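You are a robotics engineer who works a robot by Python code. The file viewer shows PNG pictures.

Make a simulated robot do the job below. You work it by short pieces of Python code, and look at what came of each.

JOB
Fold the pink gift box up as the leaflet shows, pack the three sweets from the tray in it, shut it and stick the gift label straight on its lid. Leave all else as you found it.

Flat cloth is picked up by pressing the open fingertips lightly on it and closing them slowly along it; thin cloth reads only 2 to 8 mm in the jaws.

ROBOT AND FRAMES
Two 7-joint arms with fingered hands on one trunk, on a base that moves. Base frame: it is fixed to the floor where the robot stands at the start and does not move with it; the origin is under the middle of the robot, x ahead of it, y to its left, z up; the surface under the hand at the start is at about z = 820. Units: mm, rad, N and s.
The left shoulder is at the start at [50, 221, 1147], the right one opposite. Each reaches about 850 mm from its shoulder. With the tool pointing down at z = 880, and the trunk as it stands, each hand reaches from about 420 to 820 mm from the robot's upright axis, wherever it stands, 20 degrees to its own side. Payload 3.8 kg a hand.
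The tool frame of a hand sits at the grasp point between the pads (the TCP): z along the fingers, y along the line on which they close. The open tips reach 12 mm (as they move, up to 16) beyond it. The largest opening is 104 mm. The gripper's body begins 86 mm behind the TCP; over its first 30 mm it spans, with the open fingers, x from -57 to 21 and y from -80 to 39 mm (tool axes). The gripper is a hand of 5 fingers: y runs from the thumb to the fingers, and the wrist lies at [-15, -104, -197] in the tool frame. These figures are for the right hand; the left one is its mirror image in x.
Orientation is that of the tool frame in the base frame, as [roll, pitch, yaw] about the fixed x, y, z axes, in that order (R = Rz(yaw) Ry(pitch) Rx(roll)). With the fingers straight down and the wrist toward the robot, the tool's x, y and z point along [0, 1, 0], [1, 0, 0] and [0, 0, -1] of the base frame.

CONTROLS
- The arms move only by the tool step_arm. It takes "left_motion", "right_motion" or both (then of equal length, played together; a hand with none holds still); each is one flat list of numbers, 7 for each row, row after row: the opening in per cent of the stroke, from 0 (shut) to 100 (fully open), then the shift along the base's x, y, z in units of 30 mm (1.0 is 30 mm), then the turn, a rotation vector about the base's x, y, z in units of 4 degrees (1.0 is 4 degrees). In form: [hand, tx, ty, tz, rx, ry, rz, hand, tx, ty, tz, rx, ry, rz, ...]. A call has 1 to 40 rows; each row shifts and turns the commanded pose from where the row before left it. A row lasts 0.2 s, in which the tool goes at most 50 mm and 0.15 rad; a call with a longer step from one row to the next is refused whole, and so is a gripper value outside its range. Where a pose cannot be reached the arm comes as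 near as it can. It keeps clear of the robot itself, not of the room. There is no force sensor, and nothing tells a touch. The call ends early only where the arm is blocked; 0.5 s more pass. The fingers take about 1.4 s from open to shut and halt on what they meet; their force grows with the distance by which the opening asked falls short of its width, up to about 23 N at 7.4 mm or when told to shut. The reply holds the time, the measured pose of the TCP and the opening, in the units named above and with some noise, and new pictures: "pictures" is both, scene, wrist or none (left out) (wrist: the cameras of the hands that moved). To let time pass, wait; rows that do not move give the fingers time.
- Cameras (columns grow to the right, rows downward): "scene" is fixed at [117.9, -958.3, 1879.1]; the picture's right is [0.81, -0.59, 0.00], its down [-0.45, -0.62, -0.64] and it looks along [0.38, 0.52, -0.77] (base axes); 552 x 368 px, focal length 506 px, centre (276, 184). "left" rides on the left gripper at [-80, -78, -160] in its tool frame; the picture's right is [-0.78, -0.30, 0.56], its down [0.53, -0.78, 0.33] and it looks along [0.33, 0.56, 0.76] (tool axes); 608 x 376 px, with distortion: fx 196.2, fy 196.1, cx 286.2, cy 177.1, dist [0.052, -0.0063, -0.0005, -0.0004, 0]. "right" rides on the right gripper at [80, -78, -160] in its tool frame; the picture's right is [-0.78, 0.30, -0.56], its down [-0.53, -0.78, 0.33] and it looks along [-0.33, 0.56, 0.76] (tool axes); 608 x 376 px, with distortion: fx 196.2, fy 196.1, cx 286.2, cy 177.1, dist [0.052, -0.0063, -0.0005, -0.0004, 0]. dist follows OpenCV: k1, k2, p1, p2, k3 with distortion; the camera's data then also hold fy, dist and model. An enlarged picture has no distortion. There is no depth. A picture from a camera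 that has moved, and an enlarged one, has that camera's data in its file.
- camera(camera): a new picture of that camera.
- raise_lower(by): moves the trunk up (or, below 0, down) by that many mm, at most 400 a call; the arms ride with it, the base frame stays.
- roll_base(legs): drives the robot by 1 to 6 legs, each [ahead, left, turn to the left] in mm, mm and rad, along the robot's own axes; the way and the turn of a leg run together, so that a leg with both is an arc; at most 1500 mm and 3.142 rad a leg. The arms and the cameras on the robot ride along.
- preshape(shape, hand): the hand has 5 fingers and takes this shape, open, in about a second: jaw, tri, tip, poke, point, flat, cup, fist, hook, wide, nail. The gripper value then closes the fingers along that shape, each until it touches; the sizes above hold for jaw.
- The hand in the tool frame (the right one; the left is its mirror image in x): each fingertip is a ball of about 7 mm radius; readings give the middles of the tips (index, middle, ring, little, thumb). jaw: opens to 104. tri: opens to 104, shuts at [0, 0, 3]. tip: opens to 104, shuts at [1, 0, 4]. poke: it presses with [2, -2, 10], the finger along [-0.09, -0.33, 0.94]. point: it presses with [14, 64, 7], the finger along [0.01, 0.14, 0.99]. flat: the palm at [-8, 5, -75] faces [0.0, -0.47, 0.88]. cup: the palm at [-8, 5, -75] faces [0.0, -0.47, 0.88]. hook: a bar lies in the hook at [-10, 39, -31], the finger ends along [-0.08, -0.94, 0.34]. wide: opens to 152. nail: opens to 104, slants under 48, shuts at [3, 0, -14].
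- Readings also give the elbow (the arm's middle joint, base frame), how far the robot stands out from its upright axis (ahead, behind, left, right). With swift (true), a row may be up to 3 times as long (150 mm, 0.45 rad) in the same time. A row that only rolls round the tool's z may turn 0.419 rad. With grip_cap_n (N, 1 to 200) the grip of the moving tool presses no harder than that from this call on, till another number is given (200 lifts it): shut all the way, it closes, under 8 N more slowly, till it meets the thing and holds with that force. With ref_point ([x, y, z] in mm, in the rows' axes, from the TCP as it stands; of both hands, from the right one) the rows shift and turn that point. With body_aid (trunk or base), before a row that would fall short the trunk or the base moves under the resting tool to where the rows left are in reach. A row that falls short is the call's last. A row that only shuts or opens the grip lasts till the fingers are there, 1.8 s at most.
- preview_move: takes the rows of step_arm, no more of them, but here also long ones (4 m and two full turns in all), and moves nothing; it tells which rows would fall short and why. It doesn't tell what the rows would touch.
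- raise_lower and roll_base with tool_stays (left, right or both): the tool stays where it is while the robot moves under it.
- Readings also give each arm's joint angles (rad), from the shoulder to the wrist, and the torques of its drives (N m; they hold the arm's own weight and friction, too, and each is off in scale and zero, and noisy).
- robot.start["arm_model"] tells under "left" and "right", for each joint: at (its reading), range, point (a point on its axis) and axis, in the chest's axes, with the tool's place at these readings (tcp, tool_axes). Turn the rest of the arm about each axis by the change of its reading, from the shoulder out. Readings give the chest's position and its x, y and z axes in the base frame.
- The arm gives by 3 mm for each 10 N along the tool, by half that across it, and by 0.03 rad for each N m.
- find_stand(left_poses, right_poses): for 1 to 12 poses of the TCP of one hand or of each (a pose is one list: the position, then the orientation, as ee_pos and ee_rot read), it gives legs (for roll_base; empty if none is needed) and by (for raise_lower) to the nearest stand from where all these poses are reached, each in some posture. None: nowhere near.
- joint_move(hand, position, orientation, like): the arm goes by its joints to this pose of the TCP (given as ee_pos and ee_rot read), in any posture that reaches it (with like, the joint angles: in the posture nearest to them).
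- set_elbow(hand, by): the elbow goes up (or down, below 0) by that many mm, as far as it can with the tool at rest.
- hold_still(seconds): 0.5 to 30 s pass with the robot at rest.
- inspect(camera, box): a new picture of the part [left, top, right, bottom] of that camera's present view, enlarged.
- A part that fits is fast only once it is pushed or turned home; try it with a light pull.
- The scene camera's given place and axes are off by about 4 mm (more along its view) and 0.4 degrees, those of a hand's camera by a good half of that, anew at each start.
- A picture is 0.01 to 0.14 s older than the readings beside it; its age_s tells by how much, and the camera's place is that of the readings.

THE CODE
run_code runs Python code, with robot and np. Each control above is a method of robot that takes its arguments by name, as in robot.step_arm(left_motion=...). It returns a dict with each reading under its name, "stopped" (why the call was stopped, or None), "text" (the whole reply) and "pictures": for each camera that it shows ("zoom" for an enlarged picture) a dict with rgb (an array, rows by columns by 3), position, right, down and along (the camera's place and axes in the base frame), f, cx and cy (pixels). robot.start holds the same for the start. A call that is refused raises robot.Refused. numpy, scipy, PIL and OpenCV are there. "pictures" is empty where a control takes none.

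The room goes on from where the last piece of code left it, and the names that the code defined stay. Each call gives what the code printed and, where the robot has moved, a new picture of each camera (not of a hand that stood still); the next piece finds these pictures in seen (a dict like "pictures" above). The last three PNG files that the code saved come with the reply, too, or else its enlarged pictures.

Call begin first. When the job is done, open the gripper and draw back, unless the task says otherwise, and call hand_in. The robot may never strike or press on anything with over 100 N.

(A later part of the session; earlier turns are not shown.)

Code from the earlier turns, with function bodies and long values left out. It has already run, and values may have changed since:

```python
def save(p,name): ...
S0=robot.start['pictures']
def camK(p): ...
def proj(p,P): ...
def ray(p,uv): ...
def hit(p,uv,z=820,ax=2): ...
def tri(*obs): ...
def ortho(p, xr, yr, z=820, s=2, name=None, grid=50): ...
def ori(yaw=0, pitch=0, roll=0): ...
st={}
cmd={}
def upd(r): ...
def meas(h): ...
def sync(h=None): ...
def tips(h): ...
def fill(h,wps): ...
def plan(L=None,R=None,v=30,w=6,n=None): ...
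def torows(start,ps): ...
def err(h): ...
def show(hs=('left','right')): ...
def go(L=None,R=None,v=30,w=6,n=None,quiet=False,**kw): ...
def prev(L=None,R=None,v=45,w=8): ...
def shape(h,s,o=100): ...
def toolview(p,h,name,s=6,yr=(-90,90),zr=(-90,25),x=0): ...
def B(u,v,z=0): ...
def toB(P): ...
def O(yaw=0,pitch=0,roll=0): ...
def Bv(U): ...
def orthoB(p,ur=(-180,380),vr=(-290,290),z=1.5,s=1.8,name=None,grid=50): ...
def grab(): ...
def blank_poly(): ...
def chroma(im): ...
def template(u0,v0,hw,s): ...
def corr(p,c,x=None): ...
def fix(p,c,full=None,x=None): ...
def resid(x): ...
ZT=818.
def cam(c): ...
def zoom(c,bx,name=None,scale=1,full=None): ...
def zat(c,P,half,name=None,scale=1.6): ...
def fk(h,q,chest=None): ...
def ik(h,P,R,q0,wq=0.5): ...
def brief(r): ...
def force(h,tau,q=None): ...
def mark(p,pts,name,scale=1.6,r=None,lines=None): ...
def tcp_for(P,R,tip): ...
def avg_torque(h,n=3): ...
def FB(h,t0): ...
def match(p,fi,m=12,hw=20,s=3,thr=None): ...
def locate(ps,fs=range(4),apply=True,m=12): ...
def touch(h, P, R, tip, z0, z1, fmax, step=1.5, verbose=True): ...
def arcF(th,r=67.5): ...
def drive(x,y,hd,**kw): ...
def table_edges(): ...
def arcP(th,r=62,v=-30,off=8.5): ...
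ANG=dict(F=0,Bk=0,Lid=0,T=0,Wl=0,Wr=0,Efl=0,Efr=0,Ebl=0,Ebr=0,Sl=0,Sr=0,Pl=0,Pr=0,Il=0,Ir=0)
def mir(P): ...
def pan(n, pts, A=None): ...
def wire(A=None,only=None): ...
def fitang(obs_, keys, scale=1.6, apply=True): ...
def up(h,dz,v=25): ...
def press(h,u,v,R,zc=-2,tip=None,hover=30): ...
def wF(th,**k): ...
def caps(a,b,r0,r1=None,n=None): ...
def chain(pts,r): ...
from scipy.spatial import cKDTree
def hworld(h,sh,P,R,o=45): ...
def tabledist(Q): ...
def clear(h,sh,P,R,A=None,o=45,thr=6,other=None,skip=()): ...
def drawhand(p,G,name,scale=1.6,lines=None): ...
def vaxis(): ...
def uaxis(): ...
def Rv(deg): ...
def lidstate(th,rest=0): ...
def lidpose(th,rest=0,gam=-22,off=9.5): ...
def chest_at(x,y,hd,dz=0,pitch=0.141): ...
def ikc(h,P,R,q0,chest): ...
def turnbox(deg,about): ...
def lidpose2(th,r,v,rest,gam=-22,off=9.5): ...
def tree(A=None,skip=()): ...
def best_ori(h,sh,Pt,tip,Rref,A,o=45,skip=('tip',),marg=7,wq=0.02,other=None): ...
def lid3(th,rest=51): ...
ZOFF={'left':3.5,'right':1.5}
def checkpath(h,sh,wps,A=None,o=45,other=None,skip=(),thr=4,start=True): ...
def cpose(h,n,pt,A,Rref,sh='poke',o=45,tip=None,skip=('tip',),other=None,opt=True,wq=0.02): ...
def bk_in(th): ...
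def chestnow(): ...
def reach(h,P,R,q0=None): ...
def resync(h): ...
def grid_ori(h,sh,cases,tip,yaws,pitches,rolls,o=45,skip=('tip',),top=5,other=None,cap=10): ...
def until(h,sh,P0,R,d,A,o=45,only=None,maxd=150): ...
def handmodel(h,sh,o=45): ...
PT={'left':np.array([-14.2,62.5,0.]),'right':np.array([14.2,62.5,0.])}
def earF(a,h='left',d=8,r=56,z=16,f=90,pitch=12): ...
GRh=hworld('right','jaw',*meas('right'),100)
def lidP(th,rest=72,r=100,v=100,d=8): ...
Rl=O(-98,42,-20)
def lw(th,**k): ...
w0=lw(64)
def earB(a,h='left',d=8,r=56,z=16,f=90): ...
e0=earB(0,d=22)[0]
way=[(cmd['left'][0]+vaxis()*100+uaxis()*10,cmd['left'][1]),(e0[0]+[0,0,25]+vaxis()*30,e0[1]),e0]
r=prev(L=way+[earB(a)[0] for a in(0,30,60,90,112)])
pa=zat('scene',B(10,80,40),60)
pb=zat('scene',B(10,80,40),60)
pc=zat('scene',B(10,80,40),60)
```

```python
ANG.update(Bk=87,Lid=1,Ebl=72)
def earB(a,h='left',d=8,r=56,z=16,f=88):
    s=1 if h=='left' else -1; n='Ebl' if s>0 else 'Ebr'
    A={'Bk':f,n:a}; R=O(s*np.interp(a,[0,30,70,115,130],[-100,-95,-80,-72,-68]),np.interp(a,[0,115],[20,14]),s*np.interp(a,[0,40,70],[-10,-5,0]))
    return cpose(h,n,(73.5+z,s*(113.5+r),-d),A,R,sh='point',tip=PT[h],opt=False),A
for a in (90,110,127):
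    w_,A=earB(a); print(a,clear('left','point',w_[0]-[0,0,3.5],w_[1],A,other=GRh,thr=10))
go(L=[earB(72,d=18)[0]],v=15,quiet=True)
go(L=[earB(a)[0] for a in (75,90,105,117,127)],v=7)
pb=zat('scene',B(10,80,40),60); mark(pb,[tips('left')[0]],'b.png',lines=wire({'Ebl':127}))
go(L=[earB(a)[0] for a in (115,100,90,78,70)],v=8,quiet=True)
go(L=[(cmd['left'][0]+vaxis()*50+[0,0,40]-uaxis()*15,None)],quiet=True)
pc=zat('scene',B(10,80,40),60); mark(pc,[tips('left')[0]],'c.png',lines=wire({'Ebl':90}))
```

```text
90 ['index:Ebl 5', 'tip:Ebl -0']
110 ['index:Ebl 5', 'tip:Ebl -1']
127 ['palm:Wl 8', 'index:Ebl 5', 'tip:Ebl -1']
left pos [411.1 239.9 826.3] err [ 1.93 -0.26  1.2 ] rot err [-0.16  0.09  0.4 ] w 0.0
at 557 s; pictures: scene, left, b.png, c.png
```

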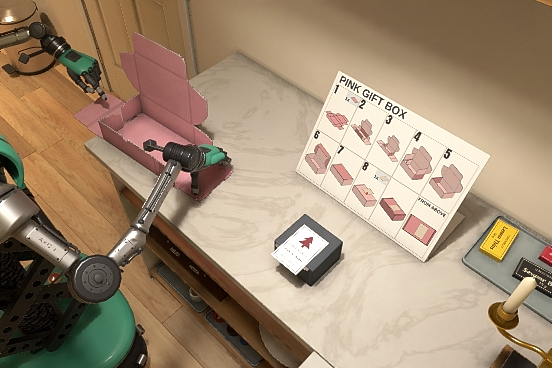

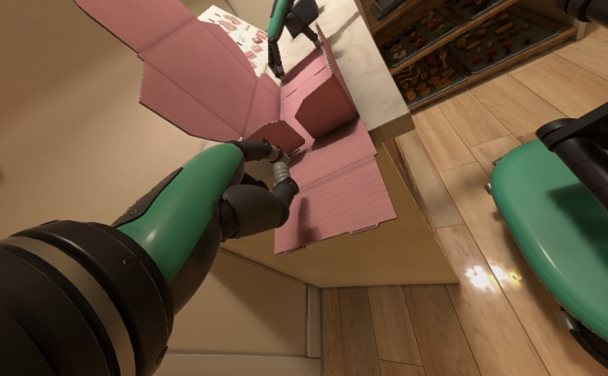

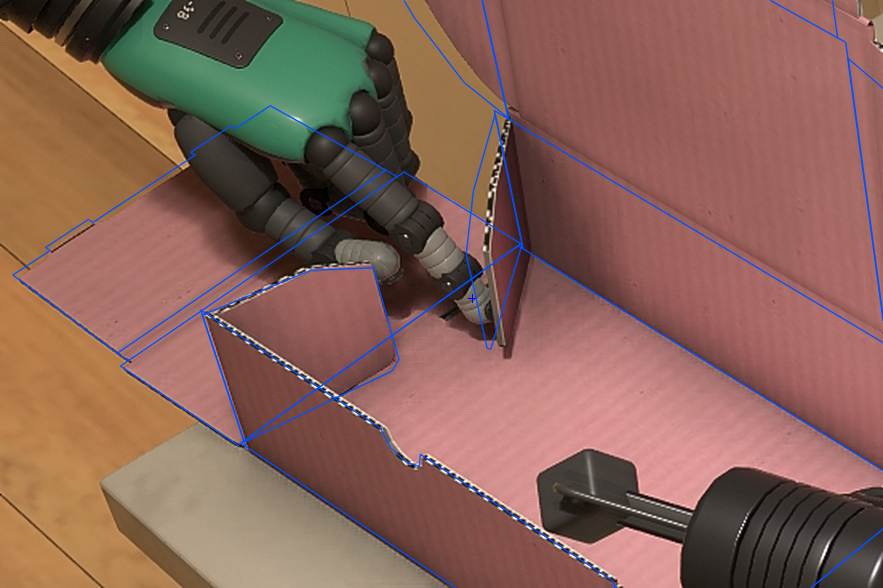

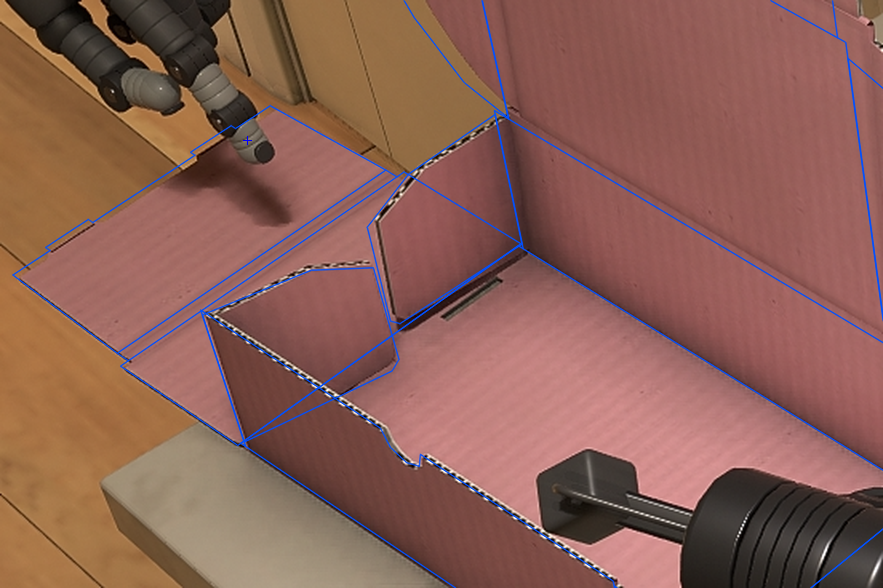

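```python
ANG.update(Bk=87,Lid=0,Ebl=89,Efl=100)
go(L=[(B(-20,230,150),O(-80,5))],quiet=True)
shape('left','jaw')
up('right',18,v=5); go(R=[(B(-20,-250,130),O(30))],quiet=True)
shape('right','point')
S=B(-490,-110); drive(S[0],S[1],22,tool_stays='both')
resync('left'); resync('right')
flatR=[2,3,9,10,11,12]
locate([cam('left'),cam('right'),cam('scene')],[0,1]+flatR,m=10)
print(toB([*st['robot x, y, heading'][:2],0]),st['stands out'])
RLh=O(-80); PLh=B(-10,15,12)
way=[(B(-15,60,130),RLh),(B(-10,15,110),RLh),(PLh,RLh)]; checkpath('left','jaw',way,o=100,skip=('tip','ttip'))
GLh=hworld('left','jaw',PLh,RLh,100)
for a in (0,60,125):
    w_,A=earF(a,'right'); print('F',a,clear('right','point',*w_,A,other=GLh),reach('right',*w_))
for a in (0,60,127):
    w_,A=earB(a,'right'); print('B',a,clear('right','point',*w_,dict(A,Efr=95),other=GLh),reach('right',*w_))
prev(L=way);
```

```text
['clock: 576.0', 'trunk travel left (down, up): [-223.0, 234.0]', 'robot x, y, heading: [-8.4, -149.9, 0.388]', 'chest position: [3.2, -143.2, 1150.4]']
0 [-0.9  1. ] 0.72; 9 [ 0.4 -0.1] 0.97; 12 [-3.7  1.8] 0.94; 0 [3. 0.] 0.64; 2 [-0.4 -1.2] 0.95; 3 [ 5.9 -1. ] 0.79; 10 [-1. -1.] 0.99; 9 [-0.8 -0.6] 0.96; 11 [-0.4 -2. ] 0.95; 12 [-0.8  0.7] 0.97; 
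shift [-0.44 -0.32] turn -0.07 res 6.5
{'c': array([434.31,  93.23]), 'a': np.float64(15.919256649367233)}
[-492.41 -112.38 -818.  ] [573.0, 356.0, 517.0, 527.0]
path left clear
F 0 ['index:Efr 1', 'tip:Efr -0'] (array([ 0.19,  1.44, -0.58,  2.38,  0.97, -0.46,  0.14]), np.float64(0.0))
F 60 ['index:Efr 4', 'tip:Efr -1'] (array([ 0.25,  0.82, -0.28,  2.03,  1.33, -1.08, -0.66]), np.float64(0.0))
F 125 ['index:Efr 4', 'tip:Efr -0'] (array([ 0.59,  0.54, -0.45,  1.69,  1.4 , -1.38, -1.  ]), np.float64(0.0))
B 0 ['index:Ebr 3', 'tip:Ebr 0'] (array([ 1.2 ,  0.25, -0.26,  0.39,  1.31, -1.76, -1.65]), np.float64(0.0))
B 60 ['index:Ebr 5', 'tip:Ebr -0'] (array([ 0.56,  0.55, -0.27,  1.54,  1.47, -1.39, -1.09]), np.float64(0.0))
B 127 ['index:Ebr 5', 'tip:Ebr -1', 'thumb:Efr 6'] (array([ 0.51,  0.65, -0.49,  1.84,  1.23, -1.05, -0.6 ]), np.float64(0.0))
every row is in reach
left fingertips at the last pose, as now bent (base frame): [[437.0, 49.0, 830.0], [453.0, 56.0, 828.0], [468.0, 62.0, 832.0], [481.0, 72.0, 851.0], [391.0, 158.0, 830.0]]
at 580 s; pictures: scene, right, left
```

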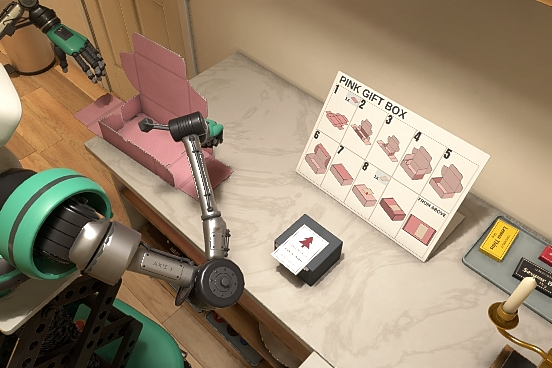

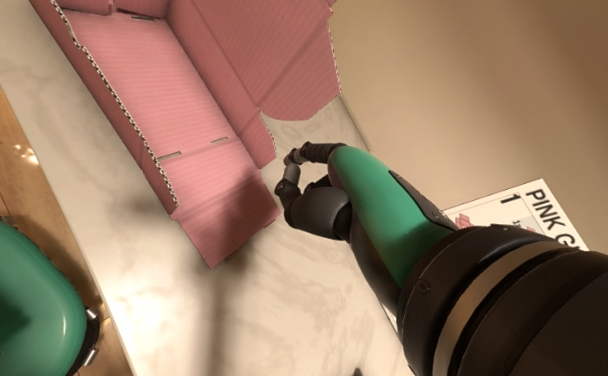

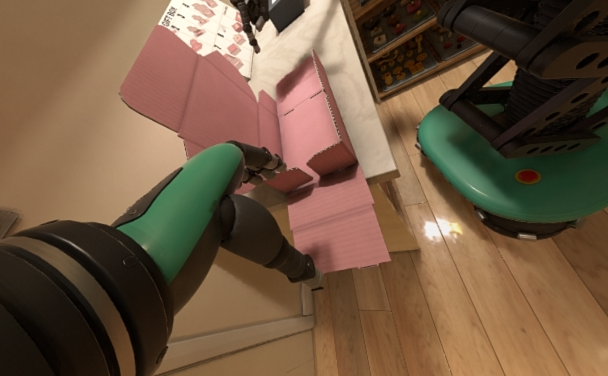

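```python
sS,sR=fix(S0['scene'],'scene'),fix(S0['right'],'right')
TR,e=tri((sS,(490,155)),(sR,(384,62))); BLf=hit(sS,(295,169),ZT); BRf=hit(sS,(424,263),ZT); print(TR,e,BLf,BRf)
TL=TR+BLf-BRf; print(TL,proj(sS,TL))
LEAF=np.array([BLf+(BRf-BLf)*a+(TR-BRf)*b for a in np.linspace(0,1,30) for b in np.linspace(0,1,25)])
def leafdist(h,sh,P,R,o=45):
    S=np.vstack(list(hworld(h,sh,P,R,o).values())); return round(float((cKDTree(LEAF).query(S[:,:3])[0]-S[:,3]).min()))
print([leafdist('right','point',*earB(a,'right',d=d)[0]) for a,d in((0,22),(0,8),(30,8))])
go(L=way[:2],quiet=True); go(L=[(B(-10,15,30),RLh)],v=20,quiet=True); resync('left')
go(L=[(B(-10,15,18),RLh),(B(-10,15,2),RLh)],v=6); print(toB(tips('left')[[0,1,4]]))
```

```text
[ 928.89 -632.2  1083.73] [1.5, 1.5] [ 716.04 -238.69  818.  ] [ 785.26 -659.77  818.  ]
[ 859.67 -211.12 1083.73] [[337.34  67.56]]
[17, 30, 88]
left pos [420.6 105.  832.5] err [ 0.02  0.09 12.5 ] rot err [-1.09 -1.11  0.03] w 98.6
[[ -7.16 -43.14  14.41]
 [ 10.88 -41.12  12.4 ]
 [-21.2   74.78  11.54]]
at 587 s; pictures: scene, left
```

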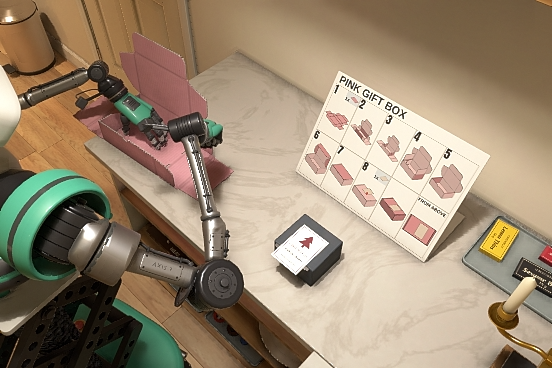

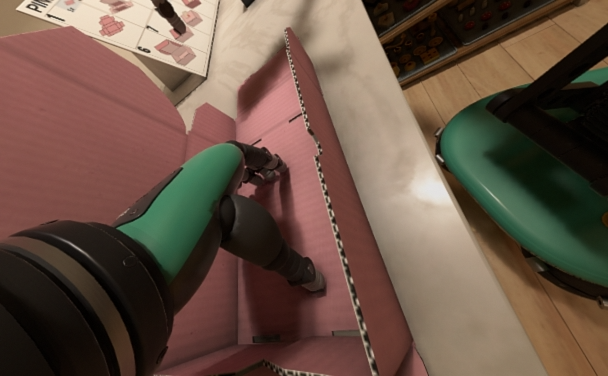

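```python
ZOFF['right']=3
GLh=hworld('left','jaw',*meas('left'),100)
e0=earF(3,'right',d=22)[0]
way=[(e0[0]+[0,0,90],e0[1]),e0]; checkpath('right','point',way,other=GLh)
r=prev(R=way+[earF(a,'right')[0] for a in(0,30,60,90,120)])
if 'every row' in r['text']:
    go(R=way[:1],quiet=True); resync('right'); go(R=way[1:],v=15,quiet=True)
    go(R=[earF(a,'right')[0] for a in (0,15,30,45)],v=7)
    pa=zat('left',B(-30,-130,30),80); mark(pa,[tips('right')[0]],'a.png',lines=wire({'Efr':45}))
    go(R=[earF(a,'right')[0] for a in (60,75,90,105,116)],v=7)
    pb=zat('left',B(-30,-130,30),80); mark(pb,[tips('right')[0]],'b.png',lines=wire({'Efr':118}))
    go(R=[earF(a,'right')[0] for a in (105,90,75,62)],v=8,quiet=True); go(R=[(cmd['right'][0]-vaxis()*30+[0,0,70],None)],quiet=True)
    pc=zat('right',B(-30,-120,30),100); mark(pc,[],'c.png',lines=wire({'Efr':90}))
```

```text
path right clear
right hand would fall short: row 4 (row 4: joint 4 at its end (1 is at the shoulder); short by 14.0 mm and 0.052 rad; another posture of the arm reaches the last pose; with body_aid the robot looks for a place from which the rows are in reach)
right fingertips at the last pose, as now bent (base frame): [[439.0, 0.0, 838.0], [485.0, -70.0, 880.0], [500.0, -69.0, 885.0], [512.0, -67.0, 889.0], [446.0, -36.0, 858.0]]
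at 589 s; pictures: scene, left
```

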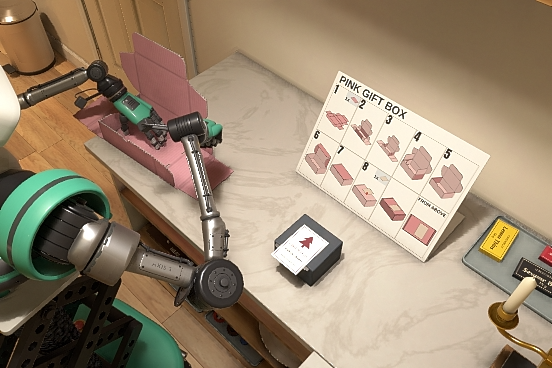

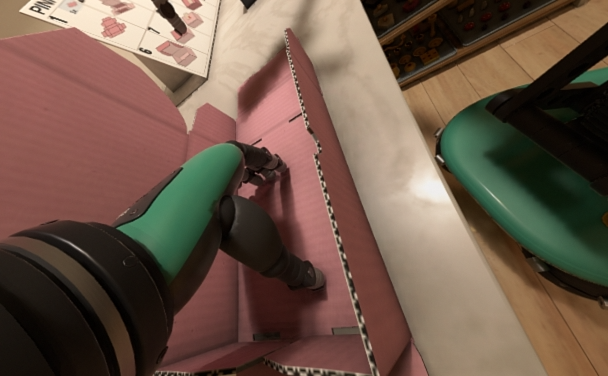

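```python
def earF(a,h='left',d=8,r=56,z=16,f=90,pitch=12):
    s=1 if h=='left' else -1; n='Efl' if s>0 else 'Efr'
    A={'F':f,n:a}; R=O(s*np.interp(a,[0,60,125],[-72,-76,-92]),pitch)
    return cpose(h,n,(-73.5-z,s*(113.5+r),-d),A,R,sh='point',tip=PT[h],opt=False),A
print(clear('right','point',*earF(0,'right')[0],earF(0,'right')[1]))
e0=earF(3,'right',d=20)[0]
way=[(e0[0]+[0,0,45]-vaxis()*50+uaxis()*25,e0[1]),(e0[0]+[0,0,8]-vaxis()*40,e0[1]),e0]; checkpath('right','point',way,other=GLh)
r=prev(R=way+[earF(a,'right')[0] for a in(0,30,60,90,120)])
if 'every row' in r['text']:
    go(R=way[:1],quiet=True); resync('right'); go(R=way[1:],v=15,quiet=True)
    go(R=[earF(a,'right')[0] for a in (0,15,30,45)],v=7)
    pa=zat('left',B(-30,-130,30),80); mark(pa,[tips('right')[0]],'a.png',lines=wire({'Efr':45}))
    go(R=[earF(a,'right')[0] for a in (60,75,90,105,116)],v=7)
    pb=zat('left',B(-30,-130,30),80); mark(pb,[tips('right')[0]],'b.png',lines=wire({'Efr':118}))
    go(R=[earF(a,'right')[0] for a in (105,90,75,62)],v=8,quiet=True); go(R=[(cmd['right'][0]-vaxis()*30+[0,0,60]+uaxis()*30,None)],quiet=True)
    pc=zat('right',B(-30,-120,30),100); mark(pc,[],'c.png',lines=wire({'Efr':90}))
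```

```text
['index:Efr -0', 'tip:Efr -0']
path right clear
every row is in reach
right fingertips at the last pose, as now bent (base frame): [[440.0, -1.0, 838.0], [485.0, -70.0, 881.0], [500.0, -69.0, 885.0], [512.0, -67.0, 889.0], [446.0, -36.0, 858.0]]
right pos [ 455.7 -129.9  823.8] err [ 0.71  1.29 -1.21] rot err [-0.11 -0.    0.09] w 95.9
right pos [471.5 -59.5 825.9] err [-0.49  0.13  0.89] rot err [-0.08  0.1   0.2 ] w 0.0
at 610 s; pictures: scene, right, a.png, b.png, c.png
```

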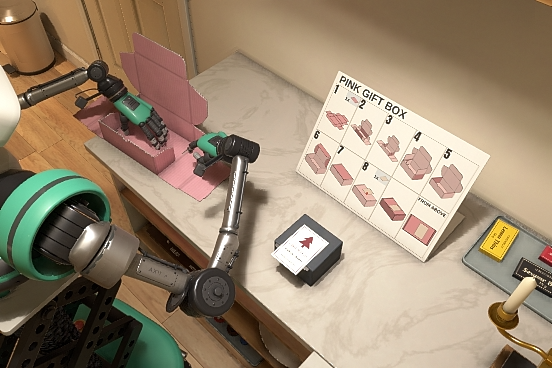

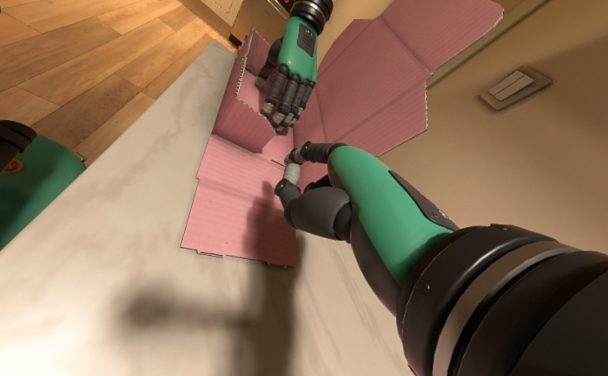

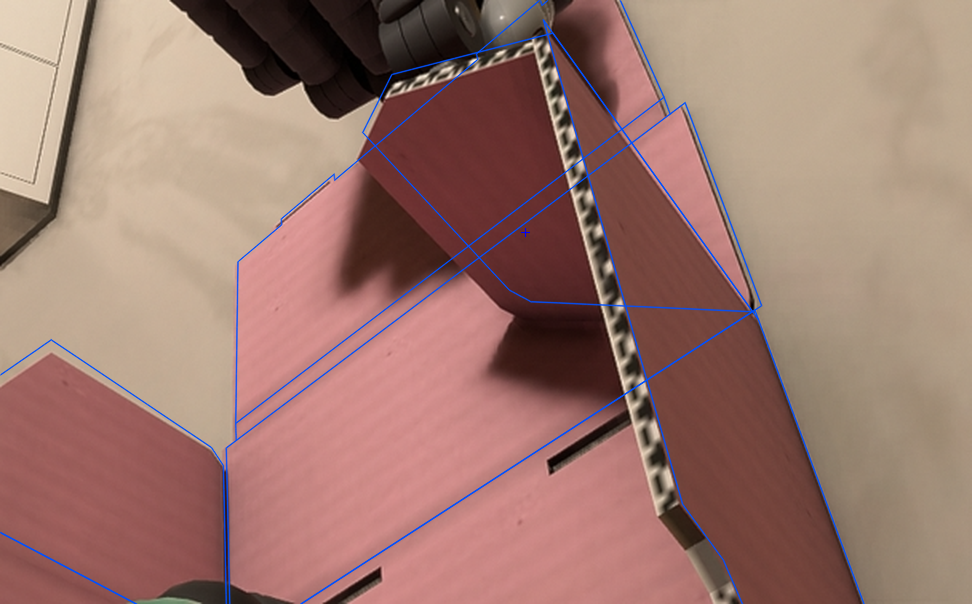

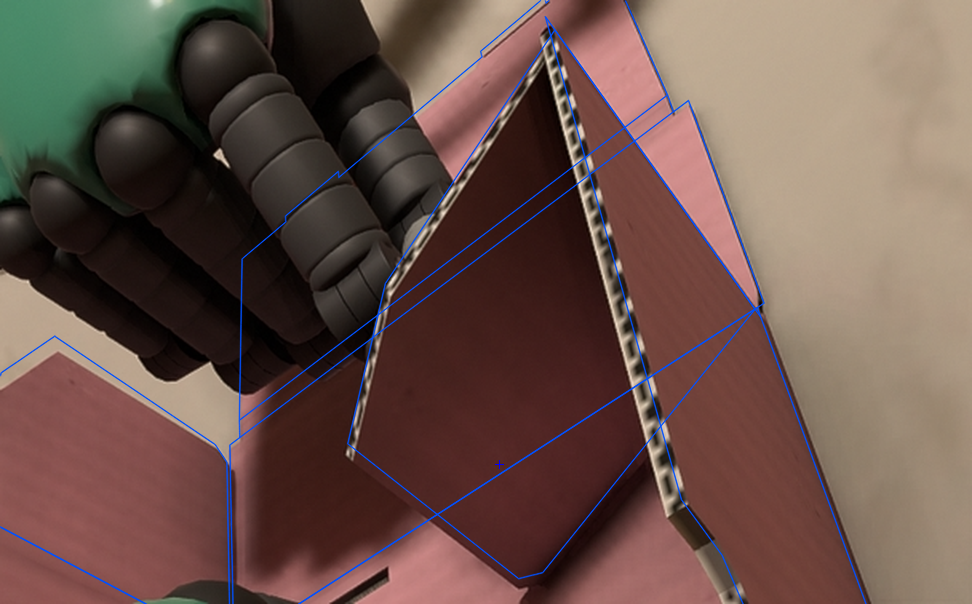

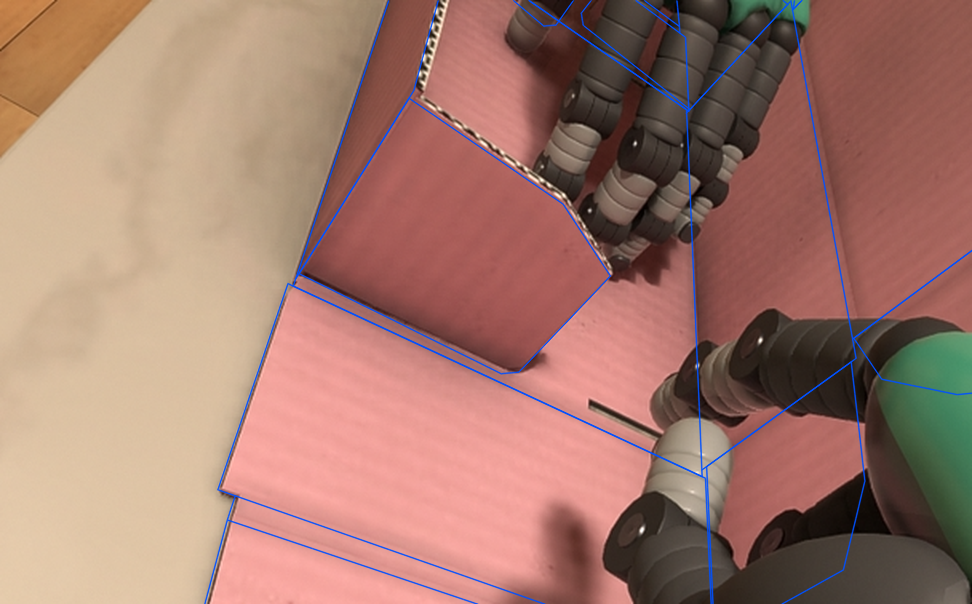

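```python
ANG.update(Efr=90,Ebr=2)
def earB(a,h='left',d=8,r=56,z=16,f=88):
    s=1 if h=='left' else -1; n='Ebl' if s>0 else 'Ebr'
    A={'Bk':f,n:a}; R=O(s*np.interp(a,[0,30,70,115,130],[-90,-90,-80,-72,-68]),np.interp(a,[0,115],[16,14]),s*np.interp(a,[0,40,70],[-5,-5,0]))
    return cpose(h,n,(73.5+z,s*(113.5+r),-d),A,R,sh='point',tip=PT[h],opt=False),A
for a in (0,15,30,60,90,127):
    w_,A=earB(a,'right'); print(a,clear('right','point',w_[0]-[0,0,3],w_[1],A,other=GLh,thr=8),leafdist('right','point',*w_))
e0=earB(0,'right',d=21)[0]; print(leafdist('right','point',*e0),leafdist('right','point',e0[0]-vaxis()*35+[0,0,15],e0[1]))
way=[(e0[0]-vaxis()*35+[0,0,40]-uaxis()*50,e0[1]),(e0[0]-vaxis()*35+[0,0,15],e0[1]),e0]; checkpath('right','point',way,other=GLh)
r=prev(R=way+[earB(a,'right')[0] for a in(0,30,60,90,127)])
```

```text
0 ['index:Ebr 1', 'tip:Ebr 0'] 90
15 ['index:Ebr 2', 'tip:Ebr 0'] 104
30 ['index:Ebr 3', 'tip:Ebr 0'] 117
60 ['index:Ebr 4', 'tip:Ebr -0'] 169
90 ['index:Ebr 5', 'tip:Ebr -0'] 208
127 ['index:Ebr 5', 'tip:Ebr -0', 'thumb:Efr 2'] 239
79 77
path right clear
every row is in reach
right fingertips at the last pose, as now bent (base frame): [[483.0, 18.0, 839.0], [498.0, -66.0, 879.0], [513.0, -70.0, 883.0], [525.0, -73.0, 887.0], [474.0, -19.0, 858.0]]
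at 612 s; pictures: scene
```

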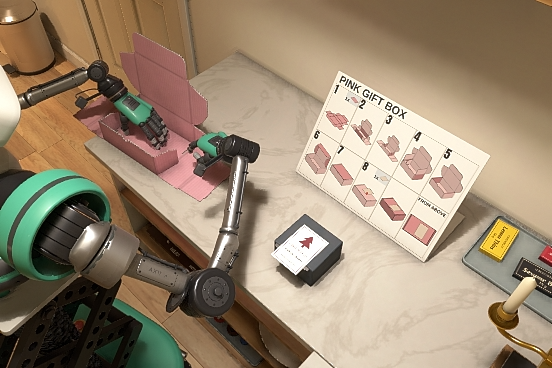

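```python
print(clear('left','jaw',meas('left')[0]-[0,0,3],meas('left')[1],{'Ebr':127},o=100,skip=('ttip',),thr=10))
go(R=way,v=20,quiet=True)
go(R=[earB(a,'right')[0] for a in (0,15,30,45,60)],v=7)
pa=zat('left',B(30,-130,30),80); mark(pa,[tips('right')[0]],'a.png',lines=wire({'Ebr':60}))
go(R=[earB(a,'right')[0] for a in (75,90,105,116,126)],v=7)
pb=zat('left',B(30,-110,30),80); mark(pb,[tips('right')[0]],'b.png',lines=wire({'Ebr':126}))
go(R=[earB(a,'right')[0] for a in (115,100,90,78,70)],v=8,quiet=True)
go(R=[(cmd['right'][0]-vaxis()*50+[0,0,50]-uaxis()*10,None)],quiet=True)
pc=zat('scene',B(10,-100,40),60); mark(pc,[],'c.png',lines=wire({'Ebr':90}))
```

```text
['tip:base 1', 'tip:table 2']
right pos [525.8 -99.5 824. ] err [-0.09 -0.38  0.99] rot err [-0.21  0.08  0.16] w 96.0
right pos [490.3 -44.5 825.5] err [0.11 1.04 0.88] rot err [ 0.07 -0.01  0.05] w 96.0
at 629 s; pictures: scene, right, a.png, b.png, c.png
```

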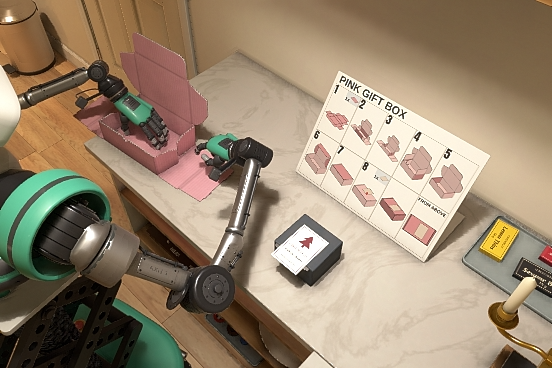

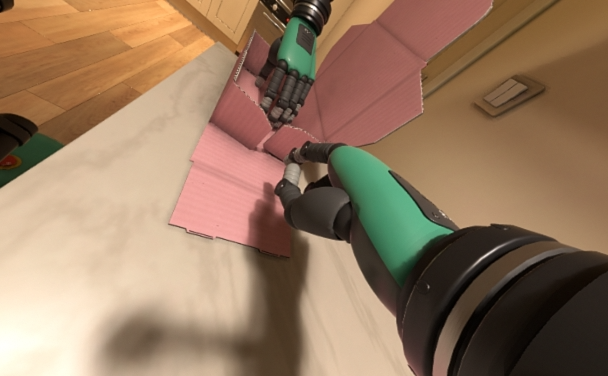

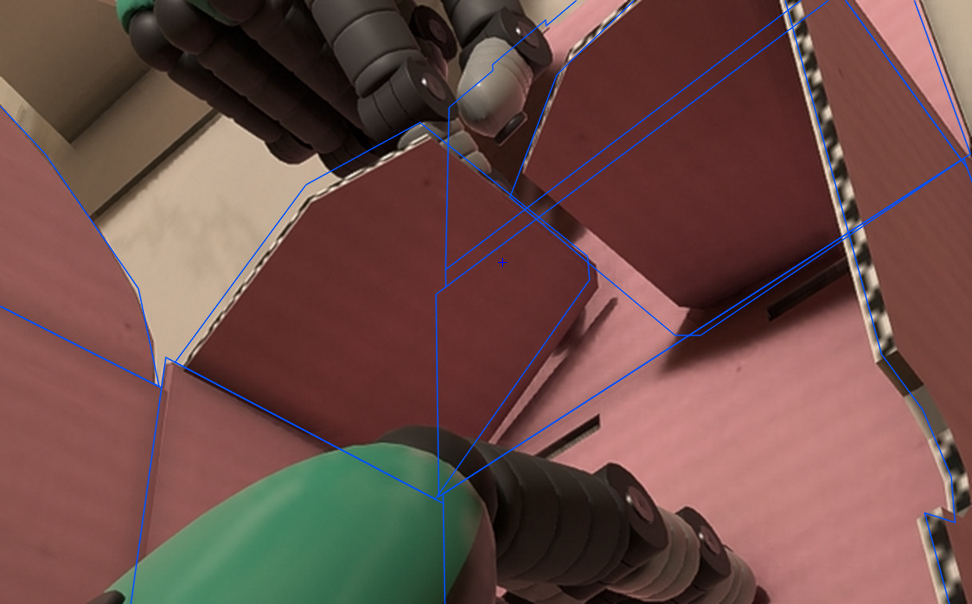

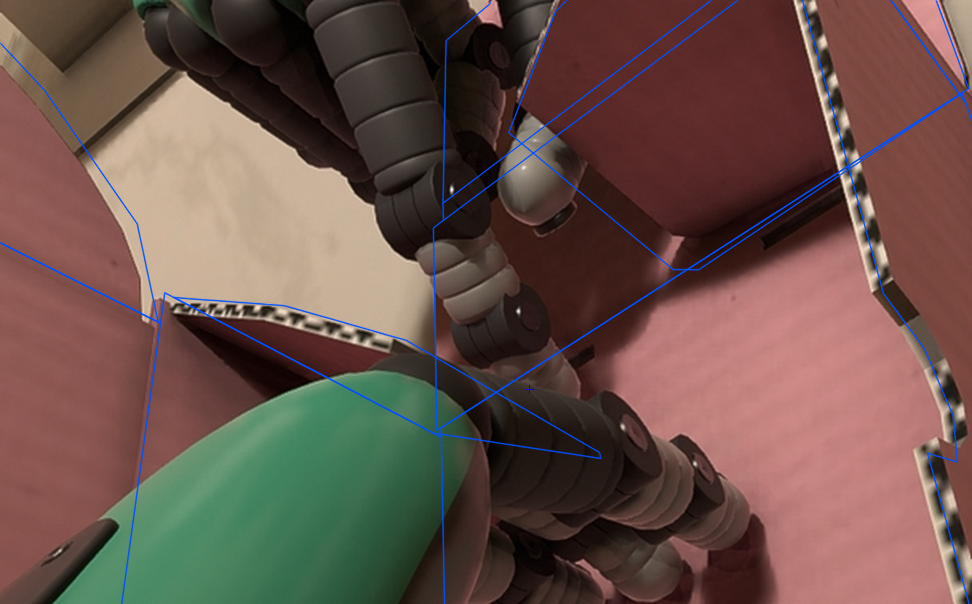

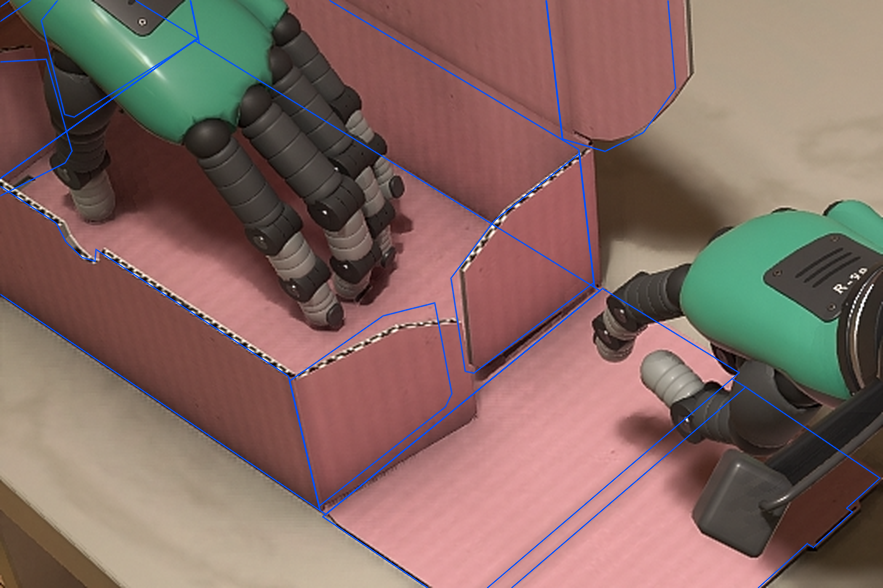

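```python
ANG.update(Bk=85.5,Lid=0,Ebr=90,Efr=78)
ef=lambda a,d=8: earF(a,'right',z=48,r=50,pitch=0,d=d)
for a in (78,100,128):
    w_,A=ef(a); print(a,clear('right','point',w_[0]-[0,0,3],w_[1],A,other=GLh,thr=8),clear('left','jaw',meas('left')[0]-[0,0,3],meas('left')[1],A,o=100,skip=('ttip',),thr=8))
way=[ef(76,22)[0]]; checkpath('right','point',way)
go(R=way,v=15,quiet=True)
go(R=[ef(a)[0] for a in (78,90,105,118,128)],v=7)
pb=zat('scene',B(10,-100,40),60); mark(pb,[],'b.png',lines=wire({'Efr':128}))
go(R=[ef(a)[0] for a in (115,100,85,70)],v=8,quiet=True)
go(R=[(cmd['right'][0]-vaxis()*50+[0,0,50],None)],quiet=True)
pc=zat('scene',B(10,-100,40),60); mark(pc,[],'c.png',lines=wire({'Efr':90}))
```

```text
78 ['index:Efr 0', 'tip:Efr -0'] ['tip:base 1', 'tip:table 2']
100 ['index:Efr 0', 'tip:Efr -0'] ['tip:base 1', 'tip:table 2']
128 ['index:Efr 0', 'tip:Efr -0'] ['tip:base 1', 'tip:table 2']
path right clear
right pos [464.2 -56.3 870.5] err [ 0.79 -0.82  0.5 ] rot err [-0.16  0.01 -0.01] w 96.0
at 640 s; pictures: scene, right, b.png, c.png
```

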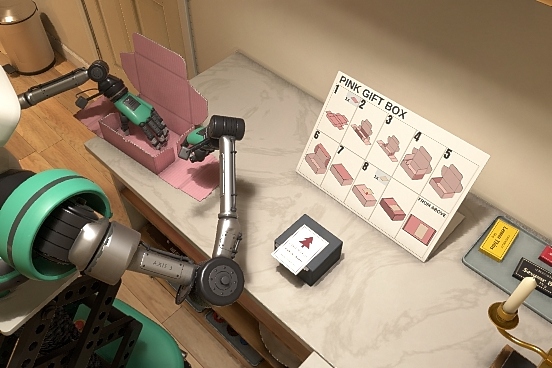

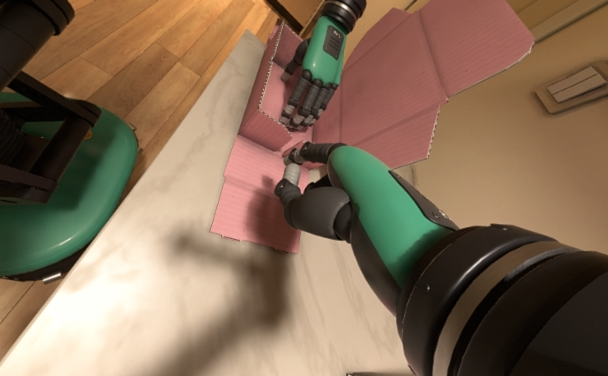

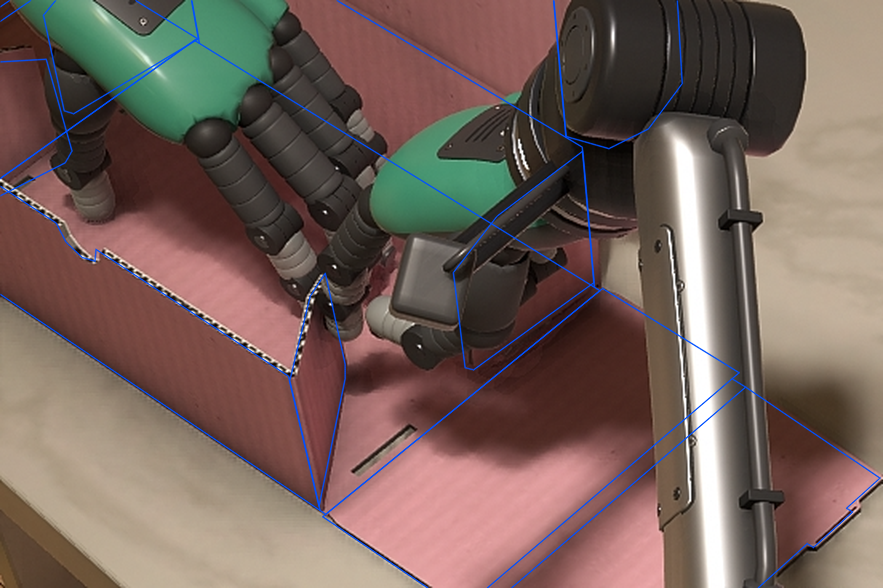

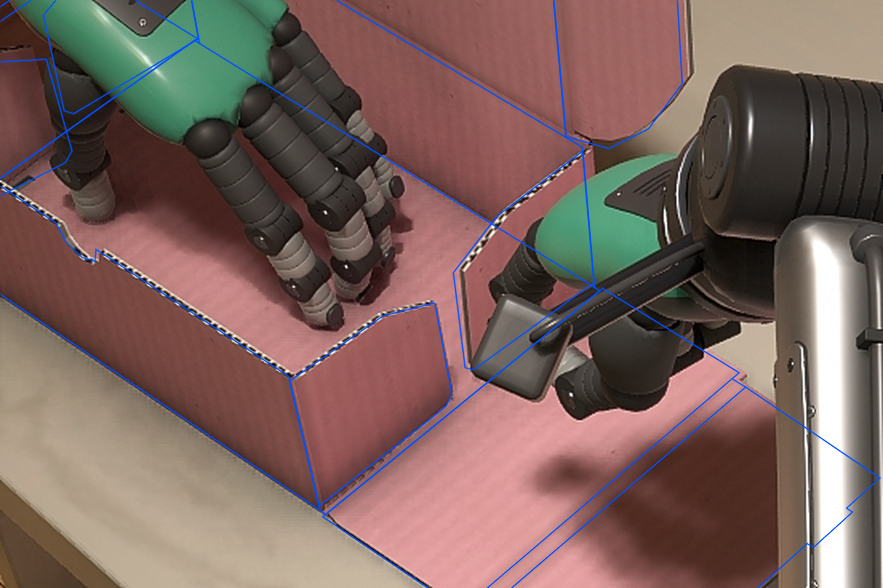

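```python
ANG.update(Efr=90)
go(R=[(B(-20,-240,150),O(75,0))],quiet=True); shape('right','poke')
up('left',18,v=5); go(L=[(B(-10,15,115),RLh),(B(-10,300,115),O(-85,15))],quiet=True); shape('left','nail',45)
S=B(-500,70); drive(S[0],S[1],10,tool_stays='both')
resync('left'); resync('right')
locate([cam('left'),cam('right'),cam('scene')],[0,1]+flatR,m=10)
THL=np.array([-0.8,-31,-14.])
def sideA(s,th,ph): 
    k='l' if s>0 else 'r'; return {'S'+k:th,'P'+k:ph/2,'I'+k:ph/2}
def hook(s,th,ph,vv=254,d=8.5,u=-8):
    h='left' if s>0 else 'right'; A=sideA(s,th,ph); tot=th+ph
    R=O(-90*s,np.interp(tot,[0,110,160,200],[32,10,0,-10]))
    return cpose(h,'Il' if s>0 else 'Ir',(u,s*vv,-d),A,R,sh='nail',tip=THL*[s,1,1],opt=False),A
HK=[(0,0),(10,9),(20,18),(35,32),(50,34),(70,34),(90,36),(90,60),(90,85),(90,110)]
RHp=O(85,-3); PHp=B(-10,-55,12); GRh=hworld('right','poke',PHp,RHp)
for th,ph in HK:
    w_,A=hook(1,th,ph); print(th,ph,toB(w_[0]).round(),clear('left','nail',w_[0]-[0,0,3.5],w_[1],A,other=GRh,skip=('ttip',)),reach('left',*w_)[1])
checkpath('right','poke',[(B(-10,-55,120),RHp),(PHp,RHp)],skip=('tip',))
mark(zat('left',B(0,200,0),150),[],'a.png',lines=wire())
```

```text
['clock: 657.9', 'trunk travel left (down, up): [-224.0, 233.0]', 'robot x, y, heading: [-64.5, 18.3, 0.175]', 'chest position: [-52.3, 22.4, 1151.3]']
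9 [-0.1 -2.6] 0.99; 9 [ 0.5 -2.6] 0.97; 10 [ 1.4 -0.2] 0.99; 12 [-1.5 -1.6] 0.96; 0 [-0.2 -2.2] 0.61; 9 [ 0.3 -0.2] 0.96; 10 [ 1.1 -0.8] 0.98; 12 [ 0.4 -1.1] 0.97; 
shift [ 0.33 -1.42] turn 0.03 res 1.9
{'c': array([435.01,  91.95]), 'a': np.float64(15.952794406462155)}
0 0 [ -7. 220.   1.] ['thumb:Il 2'] 0.0
10 9 [ -7. 218.  32.] ['thumb:Il 6'] 0.0
20 18 [ -7. 208.  62.] [] 0.0
35 32 [ -7. 177.  98.] [] 0.0
50 34 [ -7. 147. 118.] [] 0.0
70 34 [ -7. 103. 130.] [] 0.0
90 36 [ -7.  55. 125.] [] 0.0
90 60 [ -7.  36. 107.] ['index:other palm 6', 'tip:other palm 7'] 0.0
90 85 [-7. 25. 80.] ['index:other palm -21', 'index:other index -10', 'index:other curl -5', 'tip:other palm -16', 'tip:other index -9', 'tip:other curl -4', 'curl:other palm -5', 'curl:other index 9', 'curl:other curl 0'] 0.0
90 110 [-7. 25. 50.] ['palm:other palm -0', 'index:other palm -21', 'index:other index -11', 'index:other thumb 9', 'index:other curl -5', 'tip:other index -10', 'tip:other curl -4', 'thumb:Il 2', 'curl:other palm -12', 'curl:other index 3', 'curl:other curl -10'] 0.0
path right clear
at 662 s; pictures: scene, right, left, a.png
```

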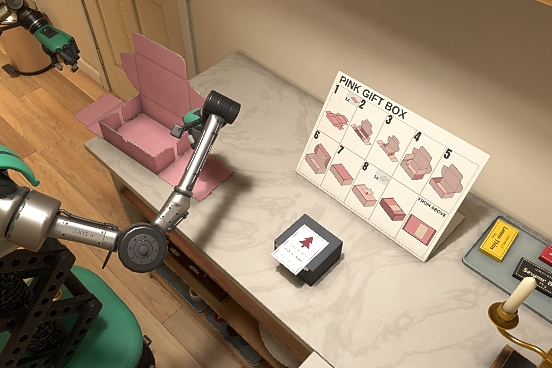

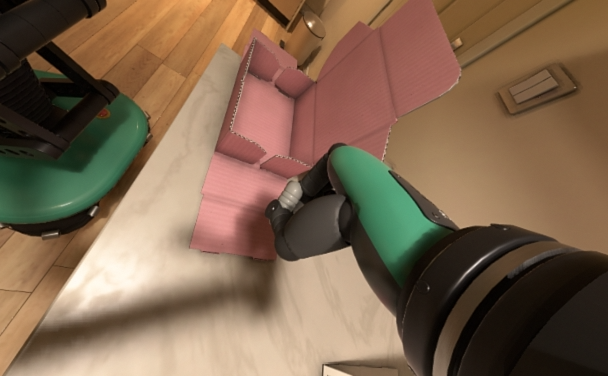

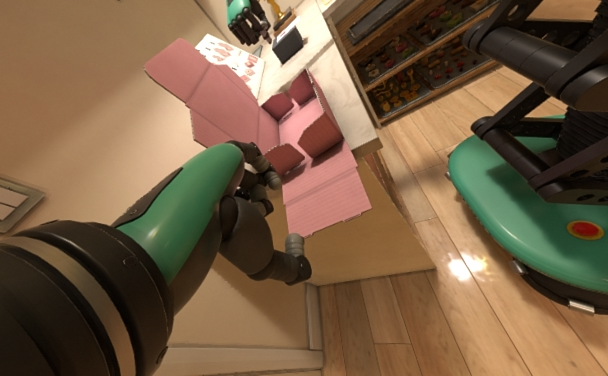

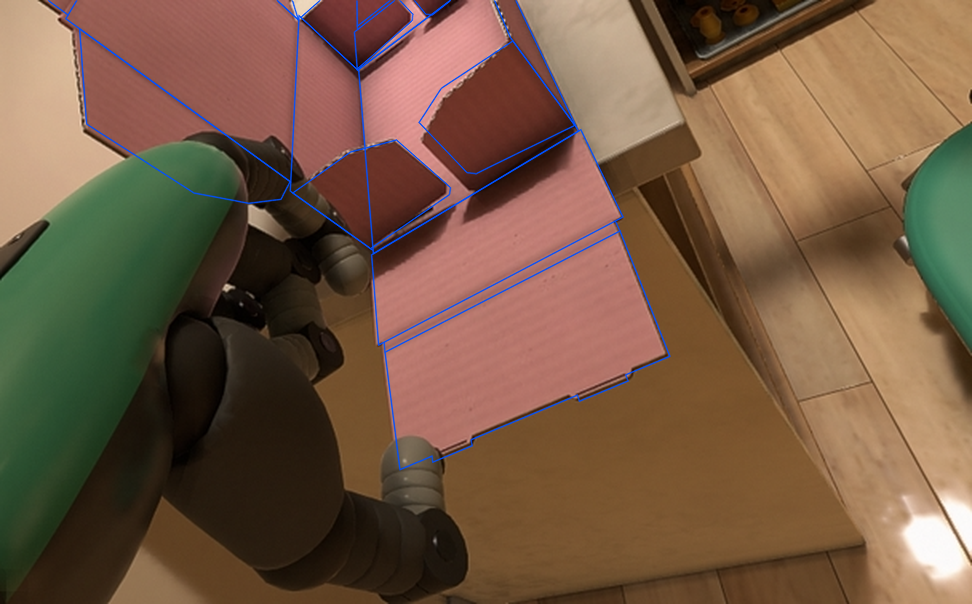

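```python
ANG.update(Efl=89)
go(R=[(B(-10,-55,120),RHp)],quiet=True); press('right',-10,-55,RHp,zc=-1)
h0=hook(1,0,0,d=16)[0]
way=[(h0[0]+vaxis()*45+[0,0,50],h0[1]),(h0[0]+vaxis()*35,h0[1]),h0]; checkpath('left','nail',way)
go(L=way[:1],quiet=True); resync('left'); go(L=way[1:],v=12,quiet=True)
go(L=[hook(1,*a)[0] for a in HK[:5]],v=8,w=3)
pa=zat('scene',B(0,90,60),70); mark(pa,[tips('left')[4]],'a.png',lines=wire(sideA(1,50,34)))
pb=cam('right'); mark(pb,[],'b.png',lines=wire(sideA(1,50,34)))
```

```text
right press err [-2.44  0.88 10.78] tip [-14.76 -64.48  14.35]
path left clear
left pos [386.8 230.2 935.8] err [-0.95 -0.88 -0.09] rot err [-0.11 -0.09 -0.2 ] w 46.6
at 678 s; pictures: scene, right, left, a.png, b.png
```

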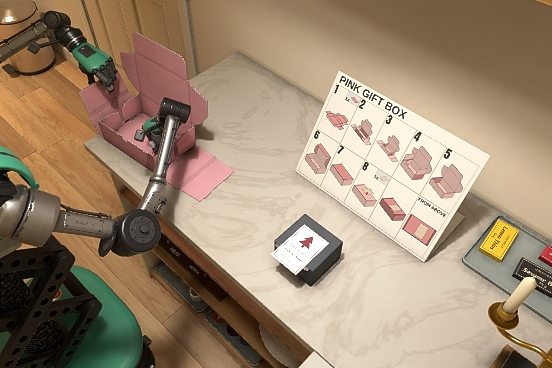

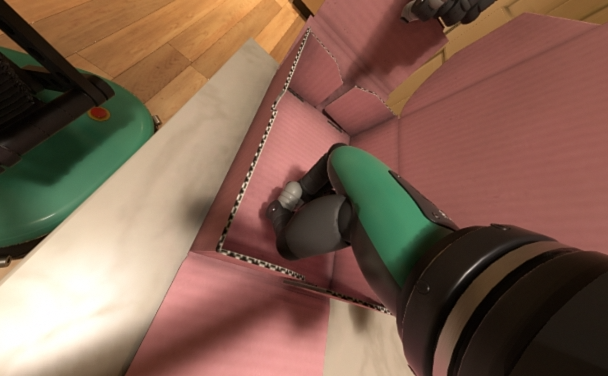

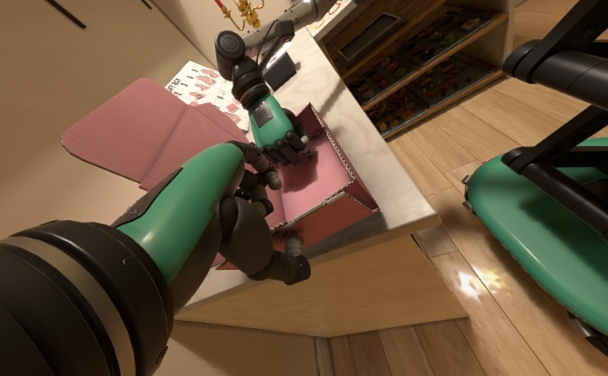

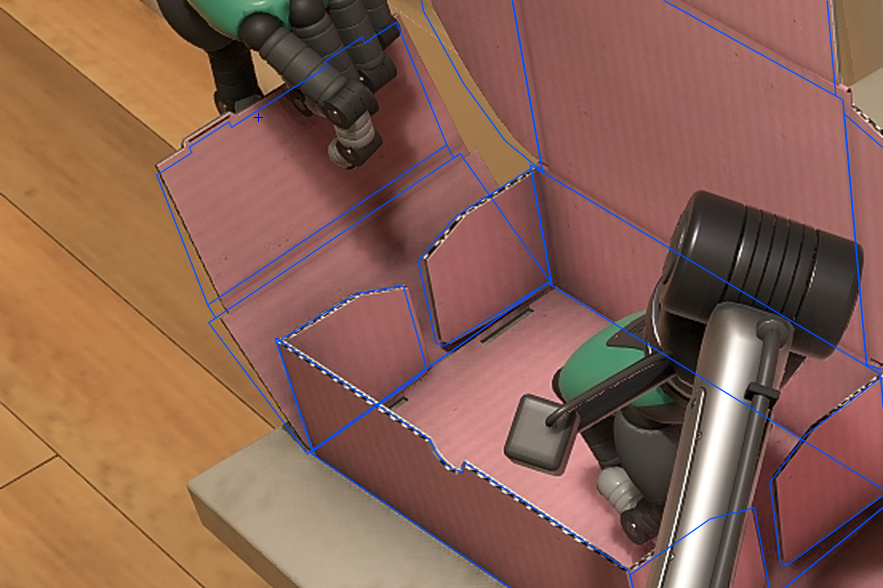

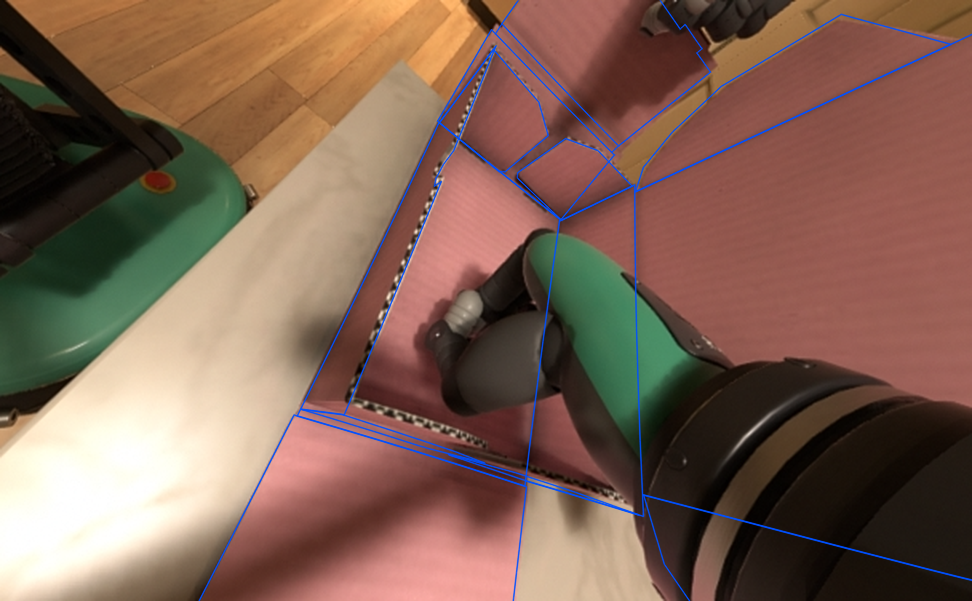

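```python
go(L=[hook(1,*a)[0] for a in ((60,34),(70,34),(80,34),(90,36),(90,55))],v=8,w=3)
pa=zat('scene',B(0,90,60),70); mark(pa,[tips('left')[4]],'a.png',lines=wire(sideA(1,90,55)))
pb=cam('right'); mark(pb,[],'b.png',lines=wire(sideA(1,90,55)))
```

```text
left pos [418.1 126.4 927.6] err [ 0.71 -1.01 -1.48] rot err [ 0.1  -0.21 -0.25] w 47.5
at 681 s; pictures: scene, left, a.png, b.png
```

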